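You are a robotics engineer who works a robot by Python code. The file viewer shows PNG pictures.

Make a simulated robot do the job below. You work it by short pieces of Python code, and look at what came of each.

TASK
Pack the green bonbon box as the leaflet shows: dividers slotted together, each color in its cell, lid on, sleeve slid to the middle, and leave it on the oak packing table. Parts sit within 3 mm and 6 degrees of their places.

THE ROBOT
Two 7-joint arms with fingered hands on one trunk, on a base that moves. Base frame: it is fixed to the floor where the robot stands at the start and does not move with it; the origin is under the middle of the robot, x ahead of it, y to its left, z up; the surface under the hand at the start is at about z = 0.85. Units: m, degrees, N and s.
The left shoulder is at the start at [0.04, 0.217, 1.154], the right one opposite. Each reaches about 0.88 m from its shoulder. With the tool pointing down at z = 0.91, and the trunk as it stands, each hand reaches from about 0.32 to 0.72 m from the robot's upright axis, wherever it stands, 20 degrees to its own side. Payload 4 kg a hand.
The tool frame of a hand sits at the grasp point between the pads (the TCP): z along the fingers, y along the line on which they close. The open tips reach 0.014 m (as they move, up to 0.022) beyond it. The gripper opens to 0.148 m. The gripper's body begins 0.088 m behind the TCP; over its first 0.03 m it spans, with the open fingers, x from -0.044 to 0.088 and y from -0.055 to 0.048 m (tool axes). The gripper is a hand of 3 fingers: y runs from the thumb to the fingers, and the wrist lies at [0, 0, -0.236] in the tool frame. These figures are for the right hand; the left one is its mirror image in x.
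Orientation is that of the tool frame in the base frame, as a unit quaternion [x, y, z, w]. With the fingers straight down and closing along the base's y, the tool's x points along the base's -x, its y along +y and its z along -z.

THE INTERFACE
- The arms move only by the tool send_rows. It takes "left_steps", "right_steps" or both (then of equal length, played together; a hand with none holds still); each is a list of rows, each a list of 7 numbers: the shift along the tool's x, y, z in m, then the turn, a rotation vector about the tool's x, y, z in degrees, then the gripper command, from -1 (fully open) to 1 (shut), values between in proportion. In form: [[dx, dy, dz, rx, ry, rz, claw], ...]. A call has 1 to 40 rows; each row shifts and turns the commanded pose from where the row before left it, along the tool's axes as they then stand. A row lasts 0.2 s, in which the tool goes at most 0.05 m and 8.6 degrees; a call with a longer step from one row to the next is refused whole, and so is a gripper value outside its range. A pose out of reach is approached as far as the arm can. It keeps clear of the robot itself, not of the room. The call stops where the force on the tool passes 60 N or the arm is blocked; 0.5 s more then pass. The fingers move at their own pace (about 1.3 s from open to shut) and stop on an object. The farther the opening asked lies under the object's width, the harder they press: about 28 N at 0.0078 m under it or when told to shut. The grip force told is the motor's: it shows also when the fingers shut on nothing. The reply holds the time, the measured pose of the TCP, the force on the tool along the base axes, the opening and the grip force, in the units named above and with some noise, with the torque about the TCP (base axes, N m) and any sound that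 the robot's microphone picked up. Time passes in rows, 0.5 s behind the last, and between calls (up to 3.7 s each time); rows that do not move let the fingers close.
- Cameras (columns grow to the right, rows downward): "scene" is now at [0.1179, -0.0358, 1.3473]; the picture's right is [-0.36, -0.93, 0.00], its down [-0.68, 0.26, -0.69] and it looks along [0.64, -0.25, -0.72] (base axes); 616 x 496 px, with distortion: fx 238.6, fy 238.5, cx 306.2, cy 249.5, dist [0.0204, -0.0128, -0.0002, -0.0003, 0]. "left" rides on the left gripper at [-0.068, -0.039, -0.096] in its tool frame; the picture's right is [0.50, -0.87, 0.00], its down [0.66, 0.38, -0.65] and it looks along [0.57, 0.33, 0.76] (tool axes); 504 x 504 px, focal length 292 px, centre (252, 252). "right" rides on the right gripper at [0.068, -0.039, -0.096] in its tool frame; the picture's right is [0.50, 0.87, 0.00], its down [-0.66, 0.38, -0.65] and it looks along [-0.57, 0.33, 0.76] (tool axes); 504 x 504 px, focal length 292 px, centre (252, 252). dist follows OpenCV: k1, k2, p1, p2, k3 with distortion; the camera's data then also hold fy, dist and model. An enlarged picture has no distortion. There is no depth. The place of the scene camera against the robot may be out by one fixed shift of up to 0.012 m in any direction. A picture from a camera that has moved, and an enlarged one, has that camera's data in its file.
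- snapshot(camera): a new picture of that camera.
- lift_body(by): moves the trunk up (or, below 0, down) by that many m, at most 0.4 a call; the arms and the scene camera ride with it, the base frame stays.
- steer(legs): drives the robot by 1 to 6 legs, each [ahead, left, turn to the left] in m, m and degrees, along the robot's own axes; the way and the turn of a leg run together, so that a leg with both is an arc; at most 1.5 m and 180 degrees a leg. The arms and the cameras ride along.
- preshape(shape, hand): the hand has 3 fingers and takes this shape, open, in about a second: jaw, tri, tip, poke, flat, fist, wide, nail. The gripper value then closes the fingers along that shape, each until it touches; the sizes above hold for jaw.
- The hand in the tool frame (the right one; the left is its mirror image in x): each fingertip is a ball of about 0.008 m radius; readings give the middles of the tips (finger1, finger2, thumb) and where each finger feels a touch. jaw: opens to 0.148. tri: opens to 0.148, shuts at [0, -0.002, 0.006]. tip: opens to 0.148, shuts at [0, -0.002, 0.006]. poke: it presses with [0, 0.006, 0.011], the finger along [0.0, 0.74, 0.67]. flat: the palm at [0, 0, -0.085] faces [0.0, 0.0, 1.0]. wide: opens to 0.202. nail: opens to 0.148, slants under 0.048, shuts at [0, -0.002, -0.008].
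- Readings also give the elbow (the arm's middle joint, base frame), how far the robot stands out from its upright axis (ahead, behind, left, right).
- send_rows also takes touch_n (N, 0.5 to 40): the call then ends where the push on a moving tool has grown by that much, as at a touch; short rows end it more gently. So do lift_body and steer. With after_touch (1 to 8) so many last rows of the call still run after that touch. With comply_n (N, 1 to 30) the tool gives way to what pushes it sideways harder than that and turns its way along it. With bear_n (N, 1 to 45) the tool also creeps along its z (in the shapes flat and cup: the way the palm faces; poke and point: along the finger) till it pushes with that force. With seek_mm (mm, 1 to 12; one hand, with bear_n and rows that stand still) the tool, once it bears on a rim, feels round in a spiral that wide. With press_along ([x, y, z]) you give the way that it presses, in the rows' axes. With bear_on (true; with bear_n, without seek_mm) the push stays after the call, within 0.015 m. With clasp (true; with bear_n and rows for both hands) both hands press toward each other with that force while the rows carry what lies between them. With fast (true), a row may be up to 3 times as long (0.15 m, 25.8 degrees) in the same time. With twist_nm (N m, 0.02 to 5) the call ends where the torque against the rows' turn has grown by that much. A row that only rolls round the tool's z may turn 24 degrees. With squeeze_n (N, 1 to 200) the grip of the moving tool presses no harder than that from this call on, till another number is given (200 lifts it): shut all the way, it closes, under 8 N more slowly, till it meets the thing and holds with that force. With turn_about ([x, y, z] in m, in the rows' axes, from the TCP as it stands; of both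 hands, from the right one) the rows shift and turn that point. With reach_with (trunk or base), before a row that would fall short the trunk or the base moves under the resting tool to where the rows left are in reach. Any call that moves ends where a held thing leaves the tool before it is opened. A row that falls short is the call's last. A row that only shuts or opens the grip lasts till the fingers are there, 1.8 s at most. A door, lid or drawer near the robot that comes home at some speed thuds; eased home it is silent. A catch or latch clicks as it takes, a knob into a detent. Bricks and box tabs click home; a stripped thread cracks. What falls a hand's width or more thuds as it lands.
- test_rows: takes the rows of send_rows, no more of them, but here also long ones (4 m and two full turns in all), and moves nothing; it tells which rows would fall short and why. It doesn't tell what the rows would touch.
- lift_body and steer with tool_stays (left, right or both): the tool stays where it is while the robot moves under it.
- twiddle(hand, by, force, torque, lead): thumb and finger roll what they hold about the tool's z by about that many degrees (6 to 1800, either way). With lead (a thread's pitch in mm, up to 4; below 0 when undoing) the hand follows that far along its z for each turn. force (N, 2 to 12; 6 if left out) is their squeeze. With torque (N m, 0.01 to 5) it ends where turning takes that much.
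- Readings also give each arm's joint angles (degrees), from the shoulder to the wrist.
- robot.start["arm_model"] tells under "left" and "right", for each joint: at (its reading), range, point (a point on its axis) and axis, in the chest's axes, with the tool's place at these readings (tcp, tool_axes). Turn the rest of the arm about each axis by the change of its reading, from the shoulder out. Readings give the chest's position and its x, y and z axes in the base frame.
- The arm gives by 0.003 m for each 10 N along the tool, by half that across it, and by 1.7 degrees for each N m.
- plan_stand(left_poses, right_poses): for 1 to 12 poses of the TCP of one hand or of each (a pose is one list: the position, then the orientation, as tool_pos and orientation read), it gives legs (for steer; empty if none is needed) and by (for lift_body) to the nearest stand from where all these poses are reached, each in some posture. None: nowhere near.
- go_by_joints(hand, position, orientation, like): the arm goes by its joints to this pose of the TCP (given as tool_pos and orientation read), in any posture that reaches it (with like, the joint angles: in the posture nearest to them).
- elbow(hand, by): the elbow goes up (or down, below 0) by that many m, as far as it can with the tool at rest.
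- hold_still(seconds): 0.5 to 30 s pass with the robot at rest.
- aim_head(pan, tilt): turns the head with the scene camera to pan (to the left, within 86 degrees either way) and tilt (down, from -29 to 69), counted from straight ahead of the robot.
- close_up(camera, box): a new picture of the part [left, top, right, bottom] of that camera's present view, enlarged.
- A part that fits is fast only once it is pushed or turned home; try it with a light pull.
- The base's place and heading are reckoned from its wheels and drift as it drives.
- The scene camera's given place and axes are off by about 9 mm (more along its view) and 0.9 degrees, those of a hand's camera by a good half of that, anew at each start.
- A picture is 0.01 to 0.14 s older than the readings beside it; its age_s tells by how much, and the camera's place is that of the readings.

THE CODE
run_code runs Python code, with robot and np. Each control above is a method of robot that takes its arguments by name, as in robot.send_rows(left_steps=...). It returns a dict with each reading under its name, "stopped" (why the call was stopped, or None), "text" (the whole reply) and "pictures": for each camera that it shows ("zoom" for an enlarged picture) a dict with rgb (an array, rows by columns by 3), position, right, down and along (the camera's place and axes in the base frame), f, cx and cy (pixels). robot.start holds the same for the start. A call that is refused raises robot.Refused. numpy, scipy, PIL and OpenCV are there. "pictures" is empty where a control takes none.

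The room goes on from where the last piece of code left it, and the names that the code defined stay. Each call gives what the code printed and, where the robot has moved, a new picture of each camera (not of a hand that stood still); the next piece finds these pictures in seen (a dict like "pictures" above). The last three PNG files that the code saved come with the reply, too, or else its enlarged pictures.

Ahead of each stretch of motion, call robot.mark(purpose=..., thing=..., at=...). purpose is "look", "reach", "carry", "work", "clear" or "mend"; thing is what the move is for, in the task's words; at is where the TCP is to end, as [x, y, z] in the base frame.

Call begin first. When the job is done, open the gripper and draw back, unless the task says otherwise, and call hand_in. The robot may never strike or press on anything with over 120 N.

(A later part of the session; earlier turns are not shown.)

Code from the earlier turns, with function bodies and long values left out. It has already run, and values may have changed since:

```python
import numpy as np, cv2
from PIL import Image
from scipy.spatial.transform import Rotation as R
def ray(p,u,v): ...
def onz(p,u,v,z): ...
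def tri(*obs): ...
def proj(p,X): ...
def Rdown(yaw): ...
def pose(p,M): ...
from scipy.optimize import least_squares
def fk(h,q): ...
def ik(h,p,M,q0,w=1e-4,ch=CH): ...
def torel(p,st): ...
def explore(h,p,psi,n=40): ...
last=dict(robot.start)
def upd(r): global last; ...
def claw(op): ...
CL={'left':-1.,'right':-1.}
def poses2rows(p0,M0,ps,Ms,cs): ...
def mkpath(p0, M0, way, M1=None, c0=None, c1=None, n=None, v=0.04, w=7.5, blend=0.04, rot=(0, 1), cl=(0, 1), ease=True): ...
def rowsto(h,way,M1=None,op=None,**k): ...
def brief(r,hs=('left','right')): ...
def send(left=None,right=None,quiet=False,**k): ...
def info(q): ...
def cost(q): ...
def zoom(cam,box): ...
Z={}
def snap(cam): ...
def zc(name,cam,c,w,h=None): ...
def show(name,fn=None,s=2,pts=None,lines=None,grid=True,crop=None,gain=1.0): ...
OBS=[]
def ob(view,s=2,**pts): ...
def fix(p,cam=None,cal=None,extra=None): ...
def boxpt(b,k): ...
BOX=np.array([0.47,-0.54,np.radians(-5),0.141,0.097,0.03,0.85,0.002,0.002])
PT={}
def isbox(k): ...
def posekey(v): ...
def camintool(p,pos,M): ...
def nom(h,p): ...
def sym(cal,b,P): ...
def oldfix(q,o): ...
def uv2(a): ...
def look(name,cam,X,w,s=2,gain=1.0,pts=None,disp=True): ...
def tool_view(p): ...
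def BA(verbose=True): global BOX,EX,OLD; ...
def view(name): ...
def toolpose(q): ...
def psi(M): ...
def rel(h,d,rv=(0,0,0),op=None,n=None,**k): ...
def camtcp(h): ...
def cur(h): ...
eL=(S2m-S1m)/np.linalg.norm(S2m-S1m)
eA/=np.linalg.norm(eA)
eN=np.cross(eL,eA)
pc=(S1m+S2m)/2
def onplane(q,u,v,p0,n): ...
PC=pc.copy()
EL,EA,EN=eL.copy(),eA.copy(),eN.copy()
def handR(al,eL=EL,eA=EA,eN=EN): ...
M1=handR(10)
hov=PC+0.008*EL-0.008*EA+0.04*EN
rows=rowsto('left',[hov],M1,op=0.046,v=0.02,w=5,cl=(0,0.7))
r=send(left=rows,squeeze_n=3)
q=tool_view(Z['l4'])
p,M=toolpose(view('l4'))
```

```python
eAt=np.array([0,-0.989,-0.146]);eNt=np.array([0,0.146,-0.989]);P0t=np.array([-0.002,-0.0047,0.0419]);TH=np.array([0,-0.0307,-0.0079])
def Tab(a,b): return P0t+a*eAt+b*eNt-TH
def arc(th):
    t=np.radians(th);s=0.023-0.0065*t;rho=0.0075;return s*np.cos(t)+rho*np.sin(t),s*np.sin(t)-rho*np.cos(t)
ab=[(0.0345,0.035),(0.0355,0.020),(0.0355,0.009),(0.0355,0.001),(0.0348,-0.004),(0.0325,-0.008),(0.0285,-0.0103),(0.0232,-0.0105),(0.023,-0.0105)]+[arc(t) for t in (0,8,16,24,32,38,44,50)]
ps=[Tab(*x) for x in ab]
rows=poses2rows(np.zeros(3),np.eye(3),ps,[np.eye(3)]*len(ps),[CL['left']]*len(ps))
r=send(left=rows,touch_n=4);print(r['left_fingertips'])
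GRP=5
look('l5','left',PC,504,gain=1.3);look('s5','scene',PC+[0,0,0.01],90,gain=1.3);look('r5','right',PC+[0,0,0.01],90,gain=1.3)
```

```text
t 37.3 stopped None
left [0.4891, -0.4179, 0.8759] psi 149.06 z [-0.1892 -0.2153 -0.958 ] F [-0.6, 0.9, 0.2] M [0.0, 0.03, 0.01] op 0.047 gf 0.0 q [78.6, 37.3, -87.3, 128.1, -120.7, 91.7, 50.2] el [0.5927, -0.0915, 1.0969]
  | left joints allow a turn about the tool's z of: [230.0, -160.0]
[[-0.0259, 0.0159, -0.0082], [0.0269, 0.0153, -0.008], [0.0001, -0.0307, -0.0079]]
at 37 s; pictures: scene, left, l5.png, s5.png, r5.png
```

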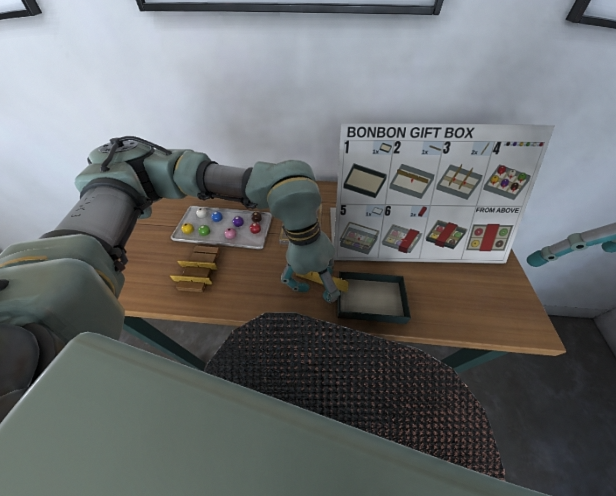

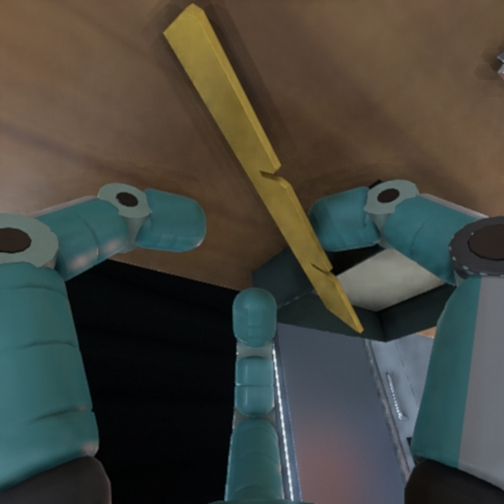

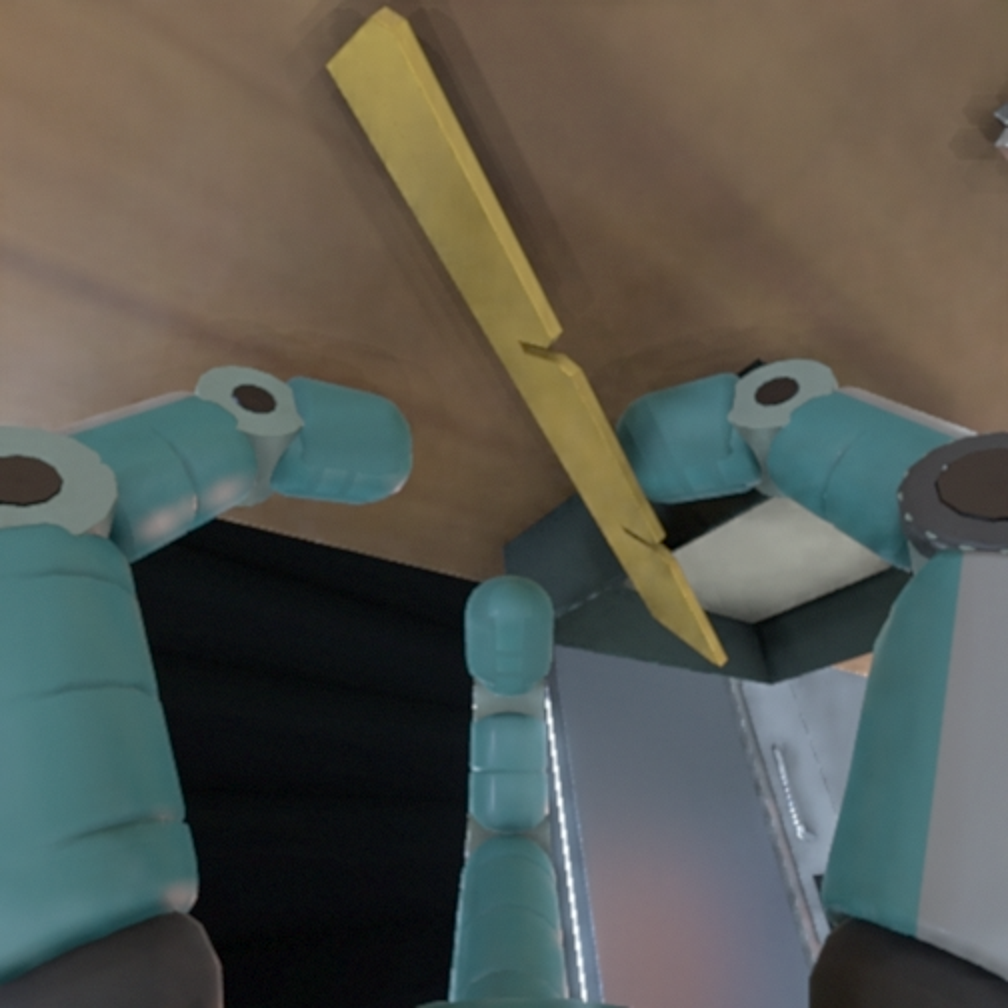

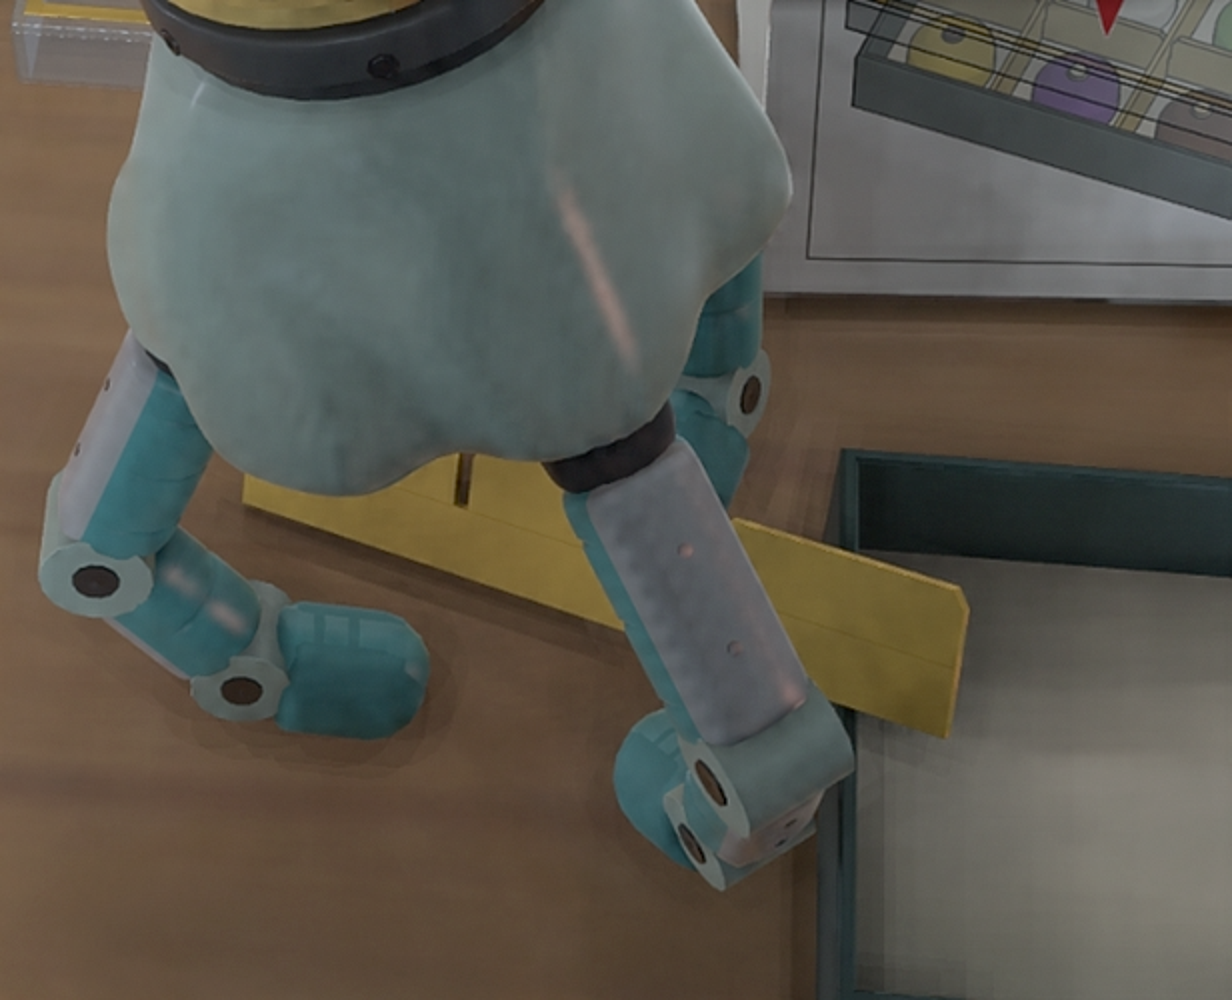

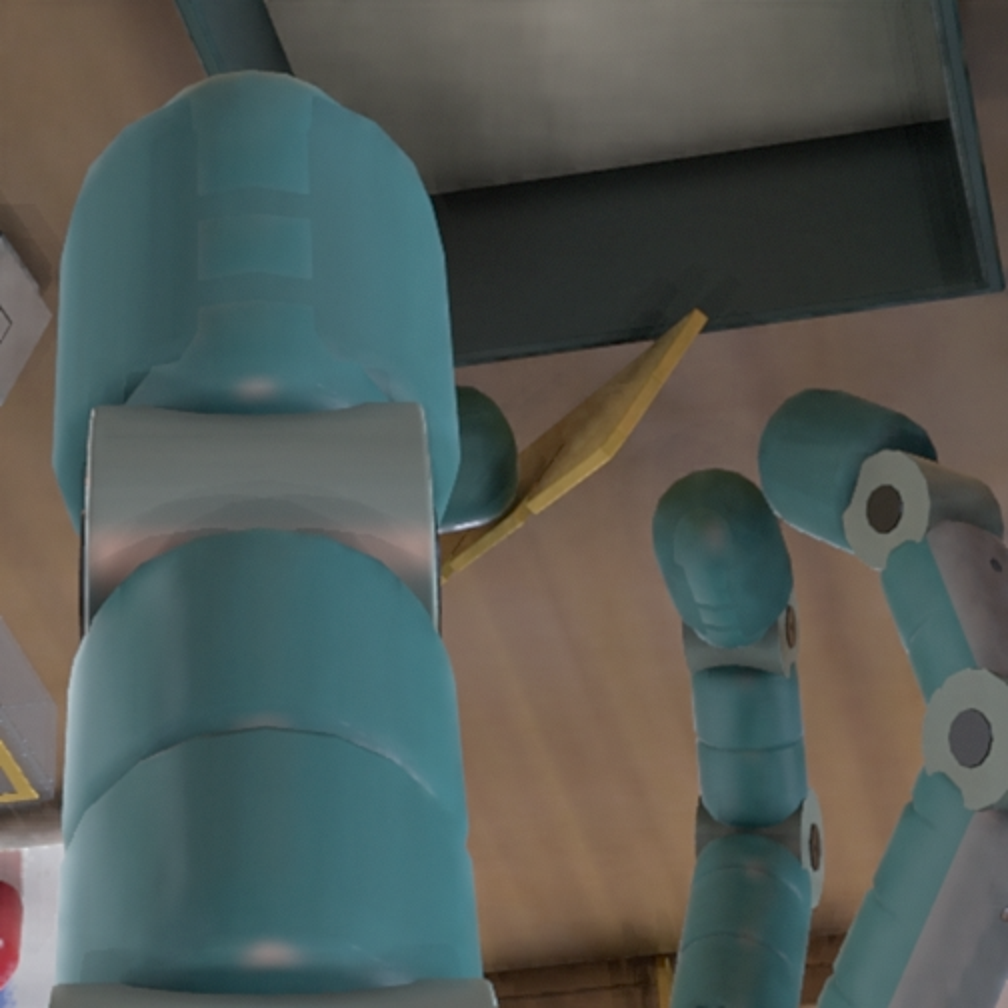

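```python
LL,HH,TT,SP=0.1345,0.024,0.002,0.0457
def pnp(obs,x0,prior=None):
    # obs: (view, model point, (x,y) in 2x picture)
    def f(x):
        M=R.from_rotvec(x[3:]).as_matrix()@x0[1];e=[]
        for q,m,uv in obs: e+=list(proj(q,x[:3]+M@np.array(m))[0]-np.array(uv)/2)
        if prior: e+=list(prior(x[:3],M))
        return np.array(e)
    s=least_squares(f,np.r_[x0[0],0,0,0],x_scale=0.001);M=R.from_rotvec(s.x[3:]).as_matrix()@x0[1]
    return s.x[:3],M,s.fun.round(1),np.sqrt(np.diag(np.linalg.pinv(s.jac.T@s.jac)))
# plate frame like the tool's: x along, y toward the fingers, z down; origin = middle of the top edge
q=tool_view(Z['l5'])
o=[(q,(-LL/2,.001,HH),(327,66)),(q,(-SP/2-.0012,.001,.012),(522,343)),(q,(-SP/2+.0012,.001,.012),(526,351)),(q,(-SP/2-.003,-.001,0),(562,331)),(q,(-SP/2+.003,-.001,0),(577,368)),(q,(SP/2-.0012,.001,.012),(623,527)),(q,(SP/2-.003,-.001,0),(665,537)),(q,(LL/2-.002,-.001,0),(726,661)),(q,(-LL/2+.002,-.001,0),(404,20))]
t,M,e,sd=pnp(o,(np.array([-0.007,-0.025,-0.018]),R.from_rotvec([-0.4,0,0]).as_matrix()));print(t,R.from_matrix(M).as_rotvec(degrees=True),e,sd)
print('bottom mid',t+M@[0,0,HH],'thumb in plate frame',M.T@(TH-t))
```

```text
[-0.0076 -0.0257 -0.0177] [-31.894   -0.0796   1.2974] [ 0.7 -0.2 -2.  -1.  -0.6  1.   0.2  1.3  1.2 -0.4 -0.8 -1.1  0.  -0.1  1.1  0.3  0.1 -0. ] [0.0001 0.0001 0.0003 0.0132 0.0058 0.0029]
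bottom mid [-0.0078 -0.013   0.0027] thumb in plate frame [ 0.0074 -0.0095  0.0056]
at 37 s; pictures: none, as the robot has not moved
```

```python
ops=[0.041,0.036,0.031,0.026,0.021]
rows=[[0,-0.0075/5,-0.003/5,0,0,0,claw(o)] for o in ops]
r=send(left=rows,squeeze_n=3);print(r['left_fingertips'])
GRP=6
look('l6','left',PC,400,gain=1.3);look('r6','right',PC+[0,0,0.01],90,gain=1.3)
```

```text
t 38.9 stopped None
left [0.4977, -0.421, 0.8784] psi 149.06 z [-0.1892 -0.2153 -0.958 ] F [-0.2, 0.2, 0.6] M [-0.02, 0.01, 0.01] op 0.0222 gf 0.1 q [79.1, 37.1, -87.1, 126.4, -119.8, 91.9, 48.6] el [0.594, -0.0948, 1.1018]
  | left joints allow a turn about the tool's z of: [230.0, -160.0]
[[-0.0144, 0.0097, -0.009], [0.0148, 0.0091, -0.0086], [0.0002, -0.0188, -0.0076]]
at 39 s; pictures: scene, left, l6.png, r6.png
```

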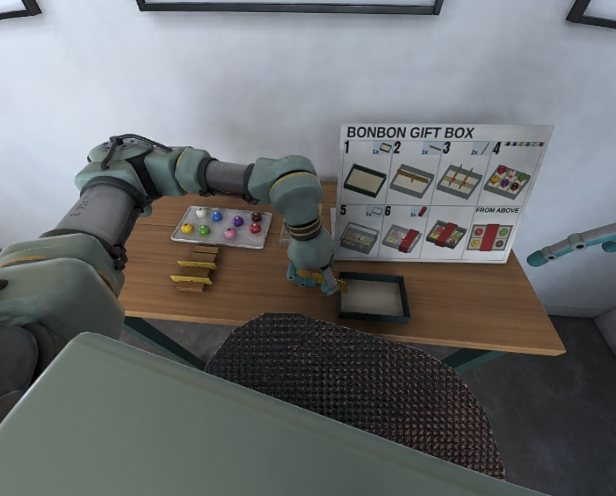

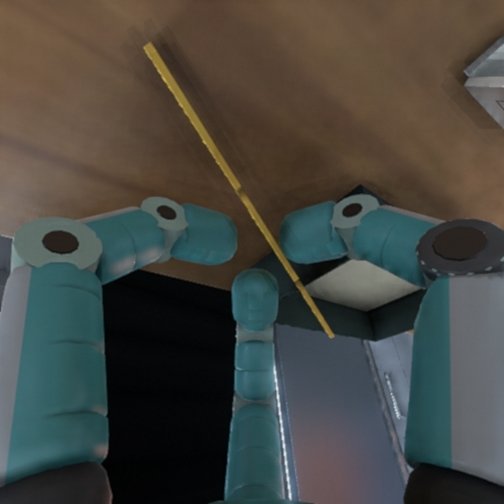

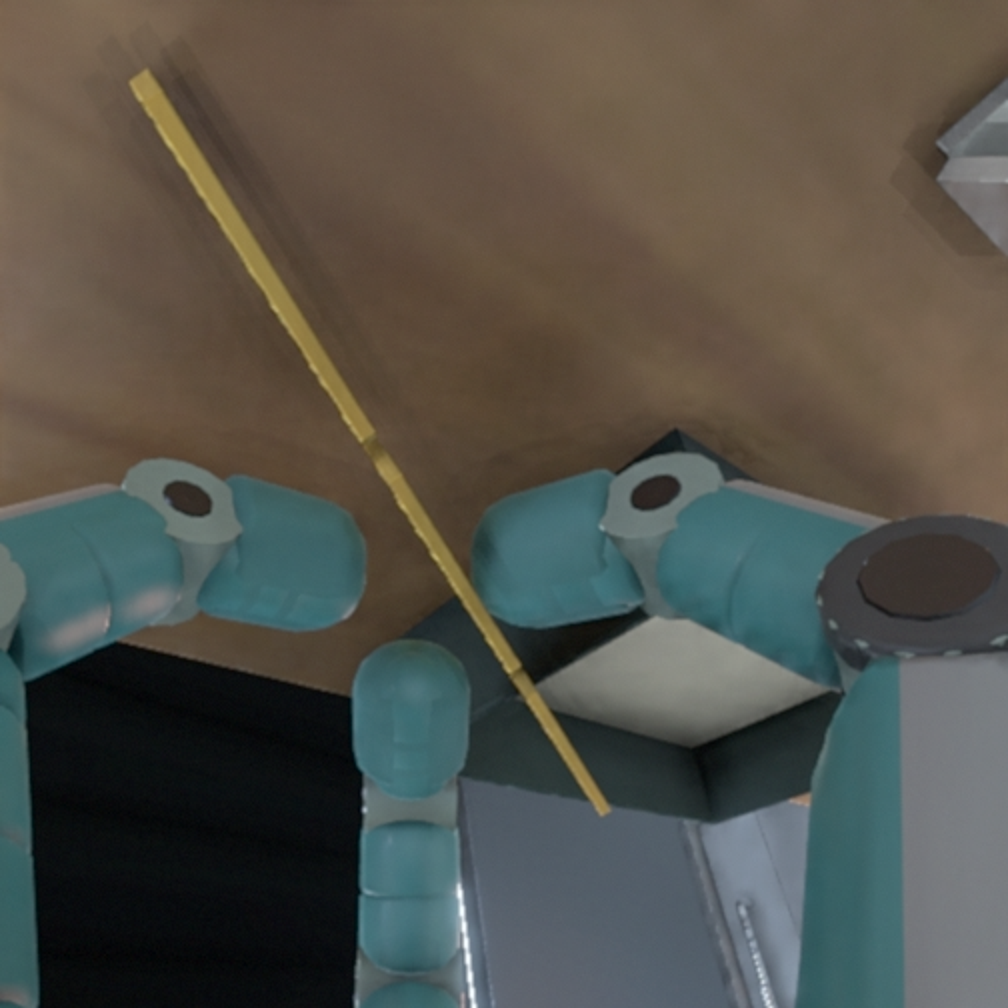

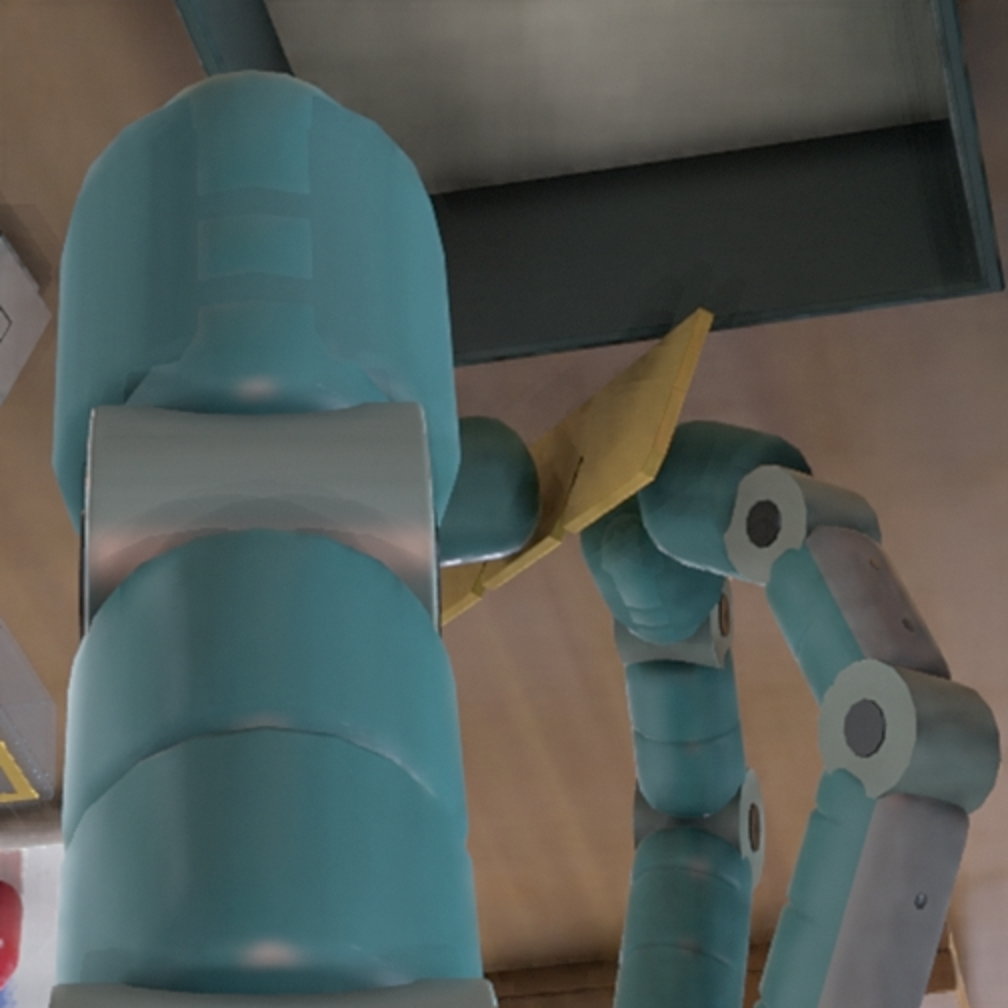

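```python
ops=[0.016,0.011,0.006]
rows=[[0,-0.002/3,0,0,0,0,claw(o)] for o in ops]+[[0,0,0,0,0,0,claw(0.006)]]
r=send(left=rows,squeeze_n=3);print(r['left_fingertips'])
GRP=7
look('l7','left',PC,400,gain=1.3);look('r7','right',PC+[0,0,0.01],90,gain=1.3)
```

```text
t 41.4 stopped None
left [0.4987, -0.4213, 0.8781] psi 149.06 z [-0.1892 -0.2153 -0.958 ] F [-0.2, -0.4, -0.4] M [-0.02, 0.01, 0.01] op 0.0076 gf 2.7 q [79.1, 36.9, -87.1, 126.2, -119.8, 91.9, 48.6] el [0.594, -0.0957, 1.0991]
  | left_touch: [[-0.0084, -0.0025, -0.0082], [0.0084, -0.0034, -0.0086], [-0.0005, -0.0045, -0.0092]]
  | left joints allow a turn about the tool's z of: [230.0, -160.0]
[[-0.008, 0.0054, -0.0087], [0.0086, 0.0049, -0.0082], [-0.0003, -0.012, -0.0078]]
at 41 s; pictures: scene, left, l7.png, r7.png
```

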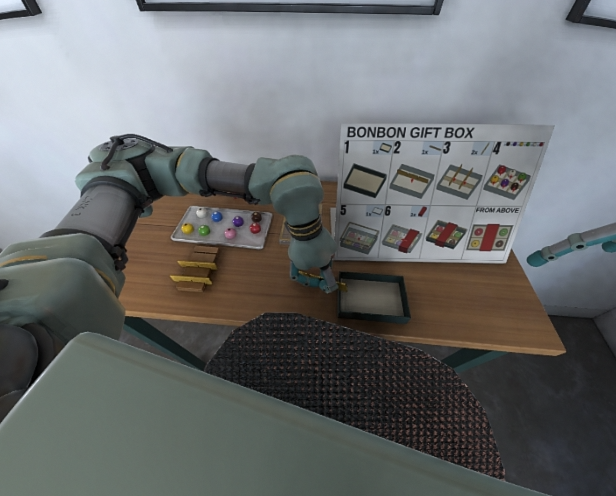

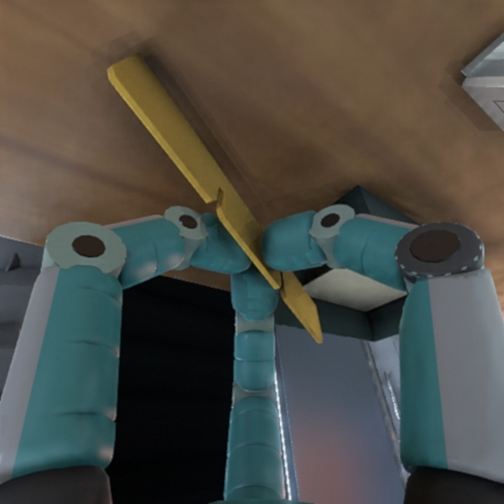

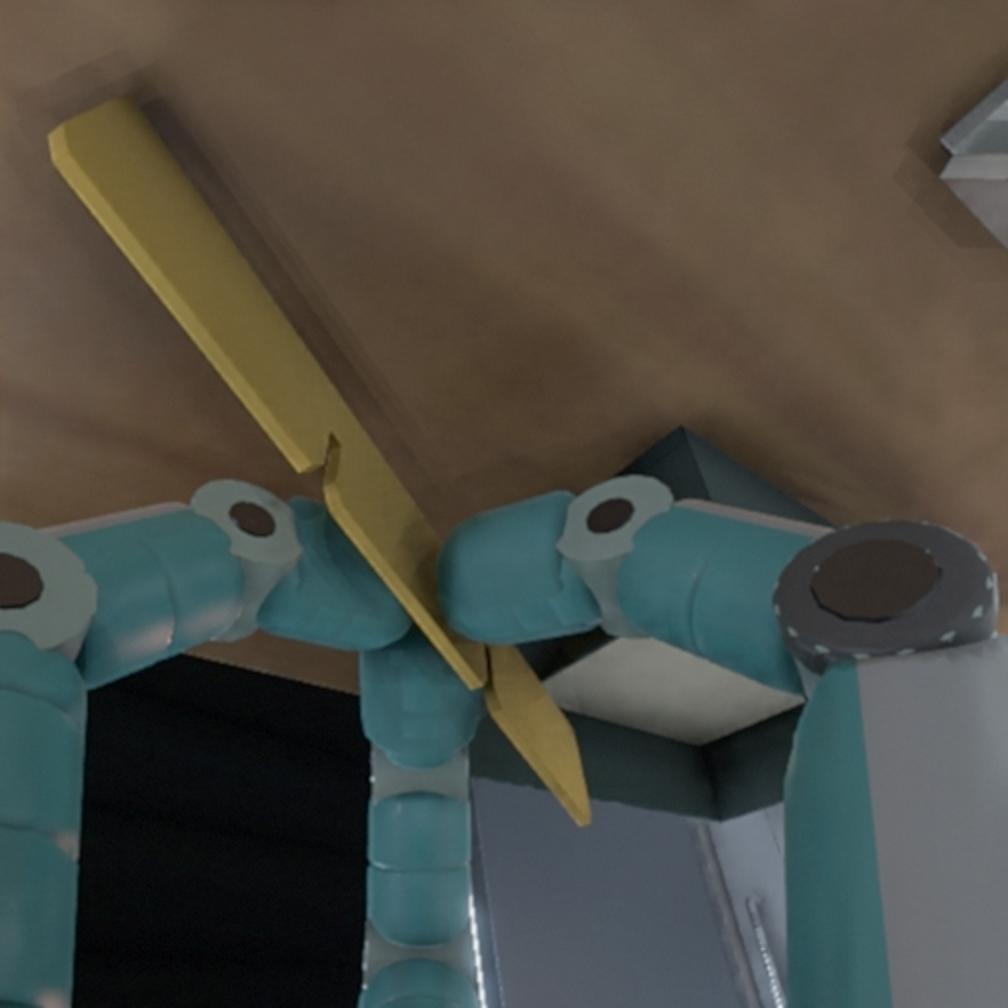

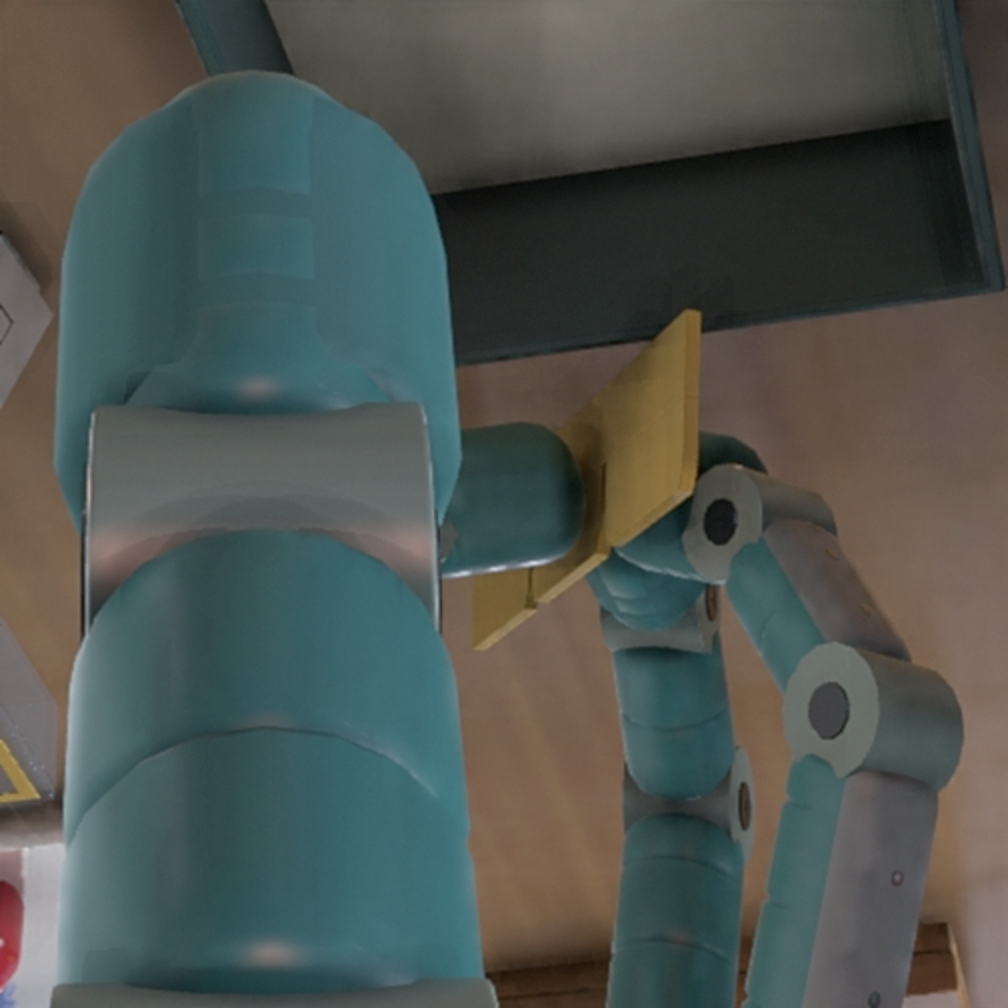

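```python
c=CL['left']
r=send(left=[[0,0,-0.002,0,0,0,c],[0,0,-0.002,0,0,0,c]]);print(r['left_fingertips'])
a=zoom('left',[90,30,350,290]);a['cam']='left'
r=upd(robot.hold_still(seconds=1.5));print(r['left_fingertips'],r['left_gripper_force'],r.get('left_touch'))
b=zoom('left',[90,30,350,290]);b['cam']='left'
def yel(p):
    f=cv2.GaussianBlur(p['rgb'].astype(np.float32),(0,0),1.0)+4;return (f[...,1]-f[...,2])/(f[...,0]+f[...,1]+f[...,2])
Image.fromarray(np.clip(np.stack([yel(a),yel(b),yel(b)],2)*900,0,255).astype(np.uint8)).resize((1008,1008)).save('diff.png')
Z['l8']=b;show('l8',gain=1.3)
```

```text
t 42.3 stopped None
left [0.5001, -0.4192, 0.8811] psi 149.06 z [-0.1892 -0.2153 -0.958 ] F [0.2, 1.0, 0.3] M [0.01, 0.02, 0.01] op 0.0074 gf 2.9 q [79.5, 37.1, -86.8, 126.2, -119.3, 92.1, 48.3] el [0.5925, -0.0953, 1.104]
  | left_touch: [[-0.0057, -0.0014, -0.0087], [0.0055, -0.0006, -0.009], [-0.0003, -0.0044, -0.0082]]
  | left joints allow a turn about the tool's z of: [230.0, -160.0]
[[-0.008, 0.0054, -0.0087], [0.0073, 0.0045, -0.0091], [0.0004, -0.0111, -0.0085]]
[[-0.008, 0.0054, -0.0087], [0.0084, 0.0054, -0.0083], [0.0005, -0.0118, -0.0074]] 1.2 [[-0.0076, -0.0025, -0.0086], [0.0074, -0.0031, -0.0075], [-0.0004, -0.0046, -0.0075]]
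at 44 s; pictures: scene, diff.png, l8.png
```

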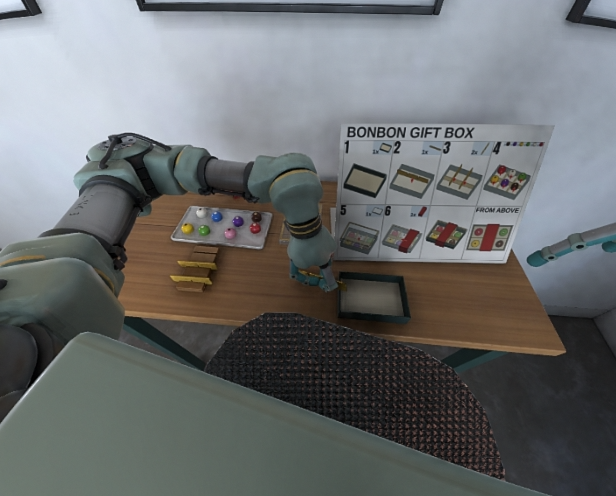

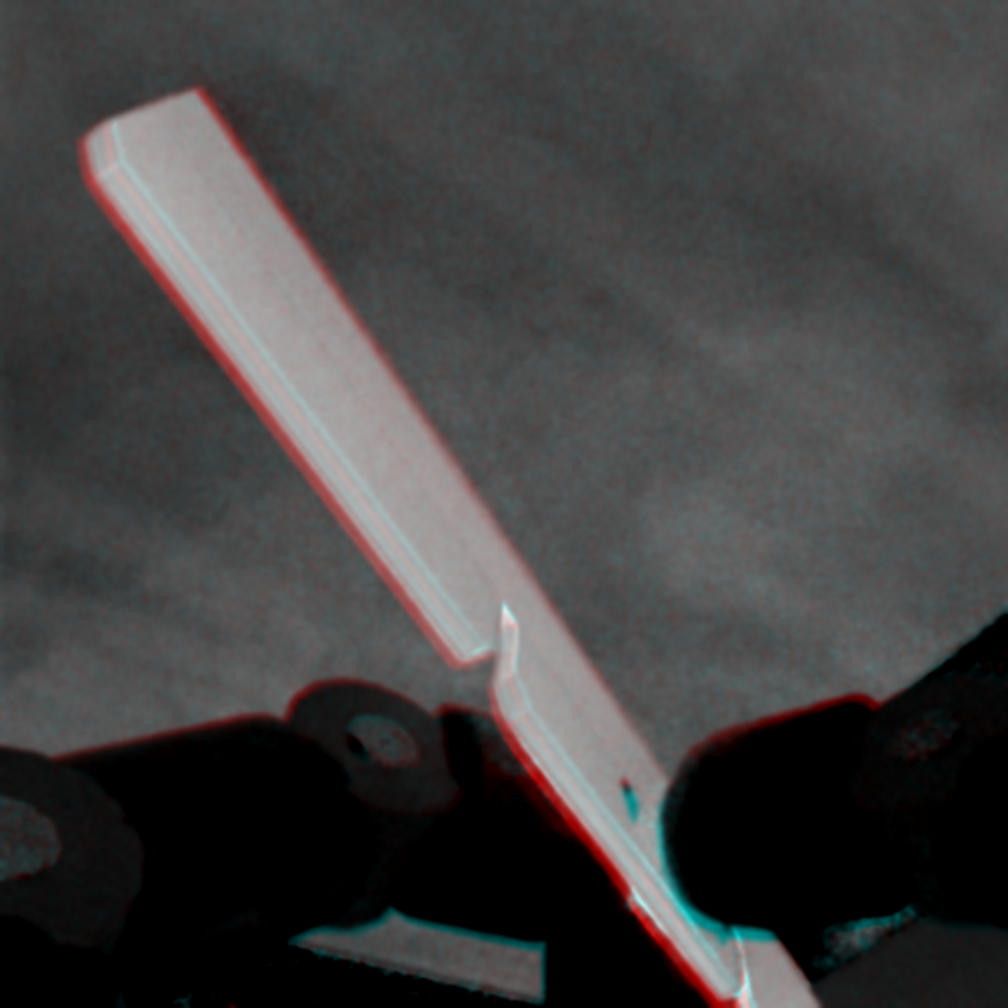

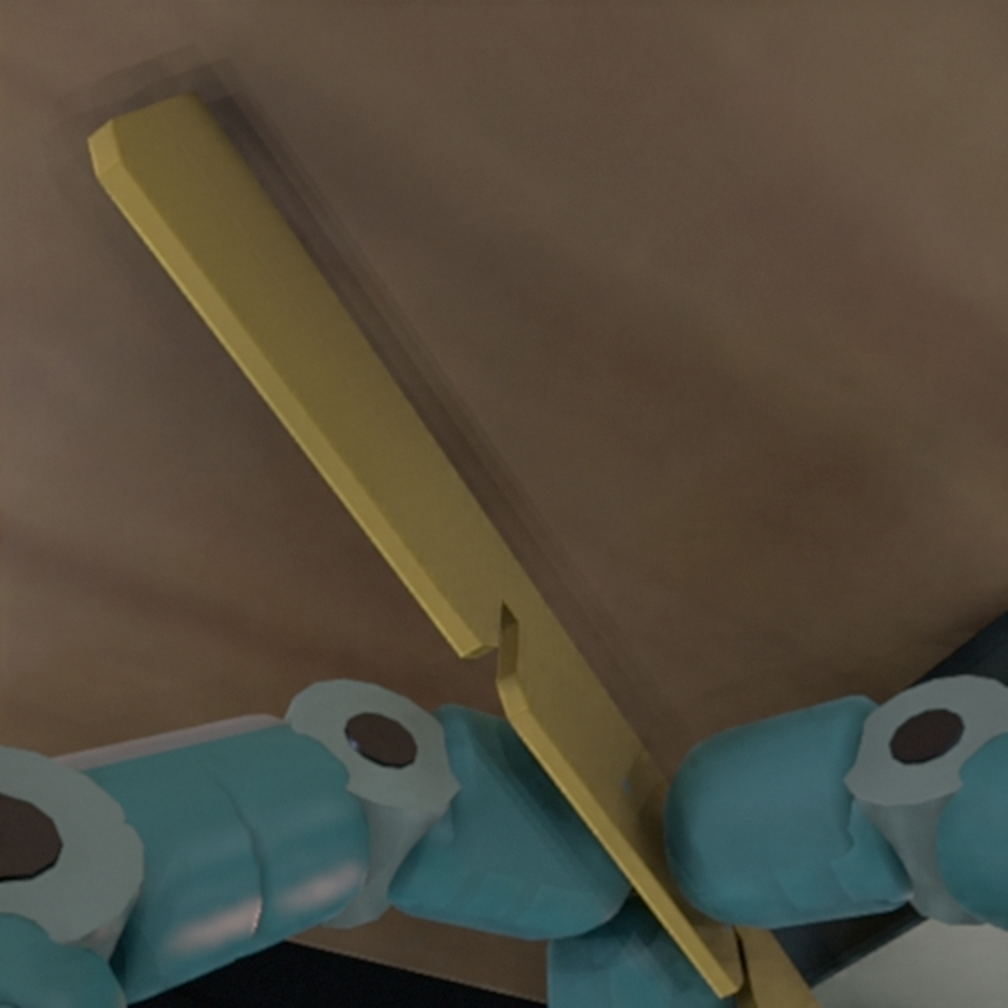

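```python
print(last['left_opening'])
ims=[b]
for i in range(2):
    r=upd(robot.hold_still(seconds=0.8));print(r['t'],r['left_opening'],r['left_gripper_force'],r['left_fingertips'],r.get('left_touch'))
    p=zoom('left',[90,30,350,290]);p['cam']='left';ims.append(p)
Image.fromarray(np.clip(np.stack([yel(p) for p in ims],2)*900,0,255).astype(np.uint8)).resize((1008,1008)).save('diff.png')
```

```text
0.0057
44.6 0.0063 2.6 [[-0.008, 0.0054, -0.0087], [0.0084, 0.0054, -0.0083], [0.001, -0.0114, -0.0091]] [[-0.0064, -0.0014, -0.0092], [0.0062, -0.001, -0.0077], [0.0008, -0.0032, -0.0082]]
45.4 0.007 0.8 [[-0.008, 0.0054, -0.0087], [0.0084, 0.0054, -0.0083], [-0.0004, -0.0123, -0.0095]] [[-0.0084, -0.0027, -0.0095], [0.0072, -0.0035, -0.0088], [-0.0001, -0.0055, -0.01]]
at 45 s; pictures: scene, diff.png
```

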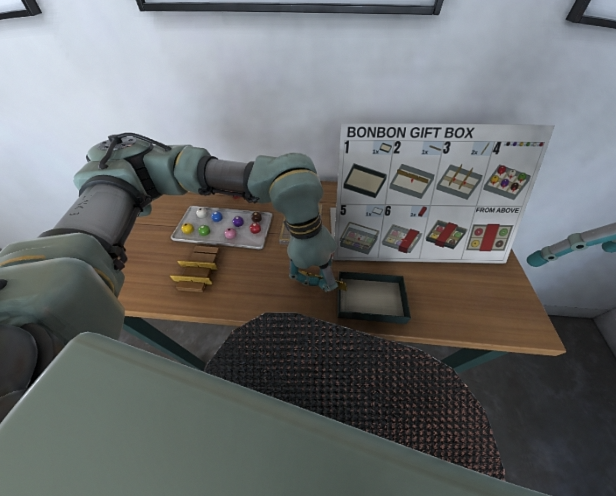

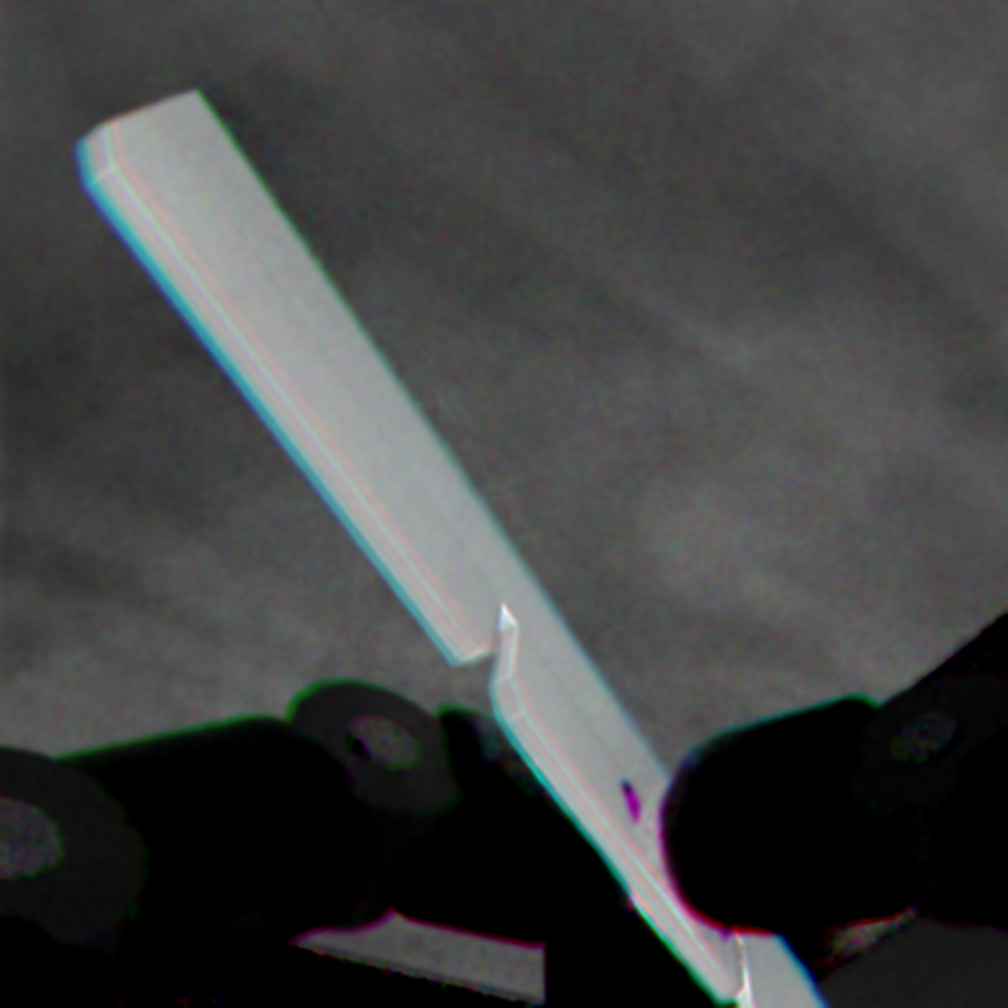

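```python
q=tool_view(Z['l7'])
o=[(q,(-LL/2+.002,.001,0),(52,160)),(q,(-LL/2,.001,.003),(48,134)),(q,(-LL/2,-.001,HH),(131,98)),(q,(-SP/2-.0012,-.001,.012),(331,433)),(q,(-SP/2-.003,.001,0),(297,472)),(q,(SP/2-.003,.001,0),(472,689)),(q,(LL/2-.002,.001,0),(581,825)),(q,(LL/2-.002,-.001,0),(591,822)),(q,(LL/2,-.001,HH),(573,730))]
t,M,e,sd=pnp(o,(np.array([-0.007,-0.003,-0.018]),np.eye(3)));print(t,R.from_matrix(M).as_rotvec(degrees=True),e,sd)
PLt,PLM=t,M;print('bottom mid',t+M@[0,0,HH])
def boxframe(): return np.array([BOX[0],BOX[1],BOX[6]]),np.degrees(BOX[2])
b0,BY=boxframe()
rv=R.from_matrix(PLM).as_rotvec();rv[0]=0;PLM0=R.from_rotvec(rv).as_matrix()
Mt=Rdown(180+BY)@PLM0.T
bot=PLt+PLM@[0,0,HH]
tg=b0+[0,0,BOX[5]+0.008]-Mt@bot;print(tg)
p,M=cur('left')
rows=mkpath(p,M,[p+[0,0.002,0.024],tg+[0,0.02,0.012],tg],Mt,CL['left'],CL['left'],v=0.018,w=5,blend=0.02,rot=(0.05,0.6))
# lowest clearance of the divider's lower corners on the way
pp,MM=p,M
for row in rows:
    pp=pp+MM@row[:3];MM=MM@R.from_rotvec(row[3:6],degrees=True).as_matrix()
    print([(pp+MM@(PLt+PLM@[s*LL/2,0,HH])).round(3).tolist() for s in(-1,1)],(pp+MM@[0,-0.06,-0.045]).round(3))
```

```text
[-0.0082 -0.0029 -0.0171] [-0.6081  0.5927 -0.9306] [ 0.5  0.8  0.3  0.7 -1.3 -1.2 -0.7 -1.3  1.2 -0.1 -0.6 -0.7 -0.1  0.6 -0.2  0.6  0.6  0.5] [0.0001 0.0002 0.0002 0.0106 0.0043 0.0026]
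bottom mid [-0.008  -0.0027  0.0069]
[ 0.4667 -0.5362  0.8967]
[[0.534, -0.359, 0.854], [0.472, -0.472, 0.894]] [ 0.558 -0.441  0.923]
[[0.533, -0.358, 0.862], [0.472, -0.472, 0.899]] [ 0.558 -0.44   0.93 ]
[[0.53, -0.357, 0.874], [0.474, -0.475, 0.907]] [ 0.557 -0.44   0.939]
[[0.523, -0.365, 0.883], [0.474, -0.488, 0.909]] [ 0.554 -0.448  0.945]
[[0.515, -0.375, 0.887], [0.474, -0.502, 0.907]] [ 0.55  -0.459  0.947]
[[0.506, -0.385, 0.891], [0.474, -0.515, 0.905]] [ 0.546 -0.469  0.949]
[[0.498, -0.396, 0.896], [0.474, -0.528, 0.902]] [ 0.542 -0.479  0.95 ]
[[0.489, -0.407, 0.9], [0.474, -0.541, 0.9]] [ 0.537 -0.49   0.952]
[[0.485, -0.419, 0.901], [0.47, -0.553, 0.901]] [ 0.533 -0.502  0.953]
[[0.481, -0.432, 0.901], [0.466, -0.566, 0.901]] [ 0.53  -0.514  0.953]
[[0.478, -0.444, 0.899], [0.464, -0.578, 0.899]] [ 0.527 -0.527  0.951]
[[0.478, -0.453, 0.895], [0.463, -0.587, 0.895]] [ 0.526 -0.536  0.947]
[[0.478, -0.459, 0.892], [0.463, -0.593, 0.892]] [ 0.526 -0.541  0.943]
[[0.478, -0.462, 0.89], [0.463, -0.595, 0.89]] [ 0.526 -0.544  0.942]
at 45 s; pictures: none, as the robot has not moved
```

```python
robot.mark(purpose='carry',thing='long divider',at=[0.4667,-0.5362,0.862])
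r=send(left=rows);print(r['left_fingertips'])
p,M=cur('left');print(p,tg,R.from_matrix(Mt.T@M).as_rotvec(degrees=True))
GRP=9
look('l9','left',b0+[0,0,0.03],400,gain=1.5);look('s9','scene',b0+[0,0,0.03],95,gain=1.4);look('r9','right',b0+[0,0,0.03],110,gain=1.4);Z['s9']['grp']=9
```

```text
t 48.8 stopped None
left [0.4684, -0.5388, 0.8977] psi 172.71 z [-0.0053  0.006  -1.    ] F [0.5, -0.2, 0.5] M [0.03, 0.0, 0.0] op 0.0053 gf 1.4 q [87.1, 6.6, -91.1, 111.7, -128.1, 109.2, 80.8] el [0.5916, -0.2852, 1.1387]
  | left_touch: [[-0.0056, -0.0004, -0.0083], [0.0065, -0.0014, -0.0094], [0.0001, -0.004, -0.0085]]
  | left joints allow a turn about the tool's z of: [260.0, -120.0]
[[-0.008, 0.0054, -0.0087], [0.0068, 0.005, -0.0091], [0.0005, -0.0113, -0.0083]]
[ 0.467  -0.5375  0.8949] [ 0.4667 -0.5362  0.8967] [-0.2683  0.2167  0.1269]
at 49 s; pictures: scene, left, l9.png, s9.png, r9.png
```

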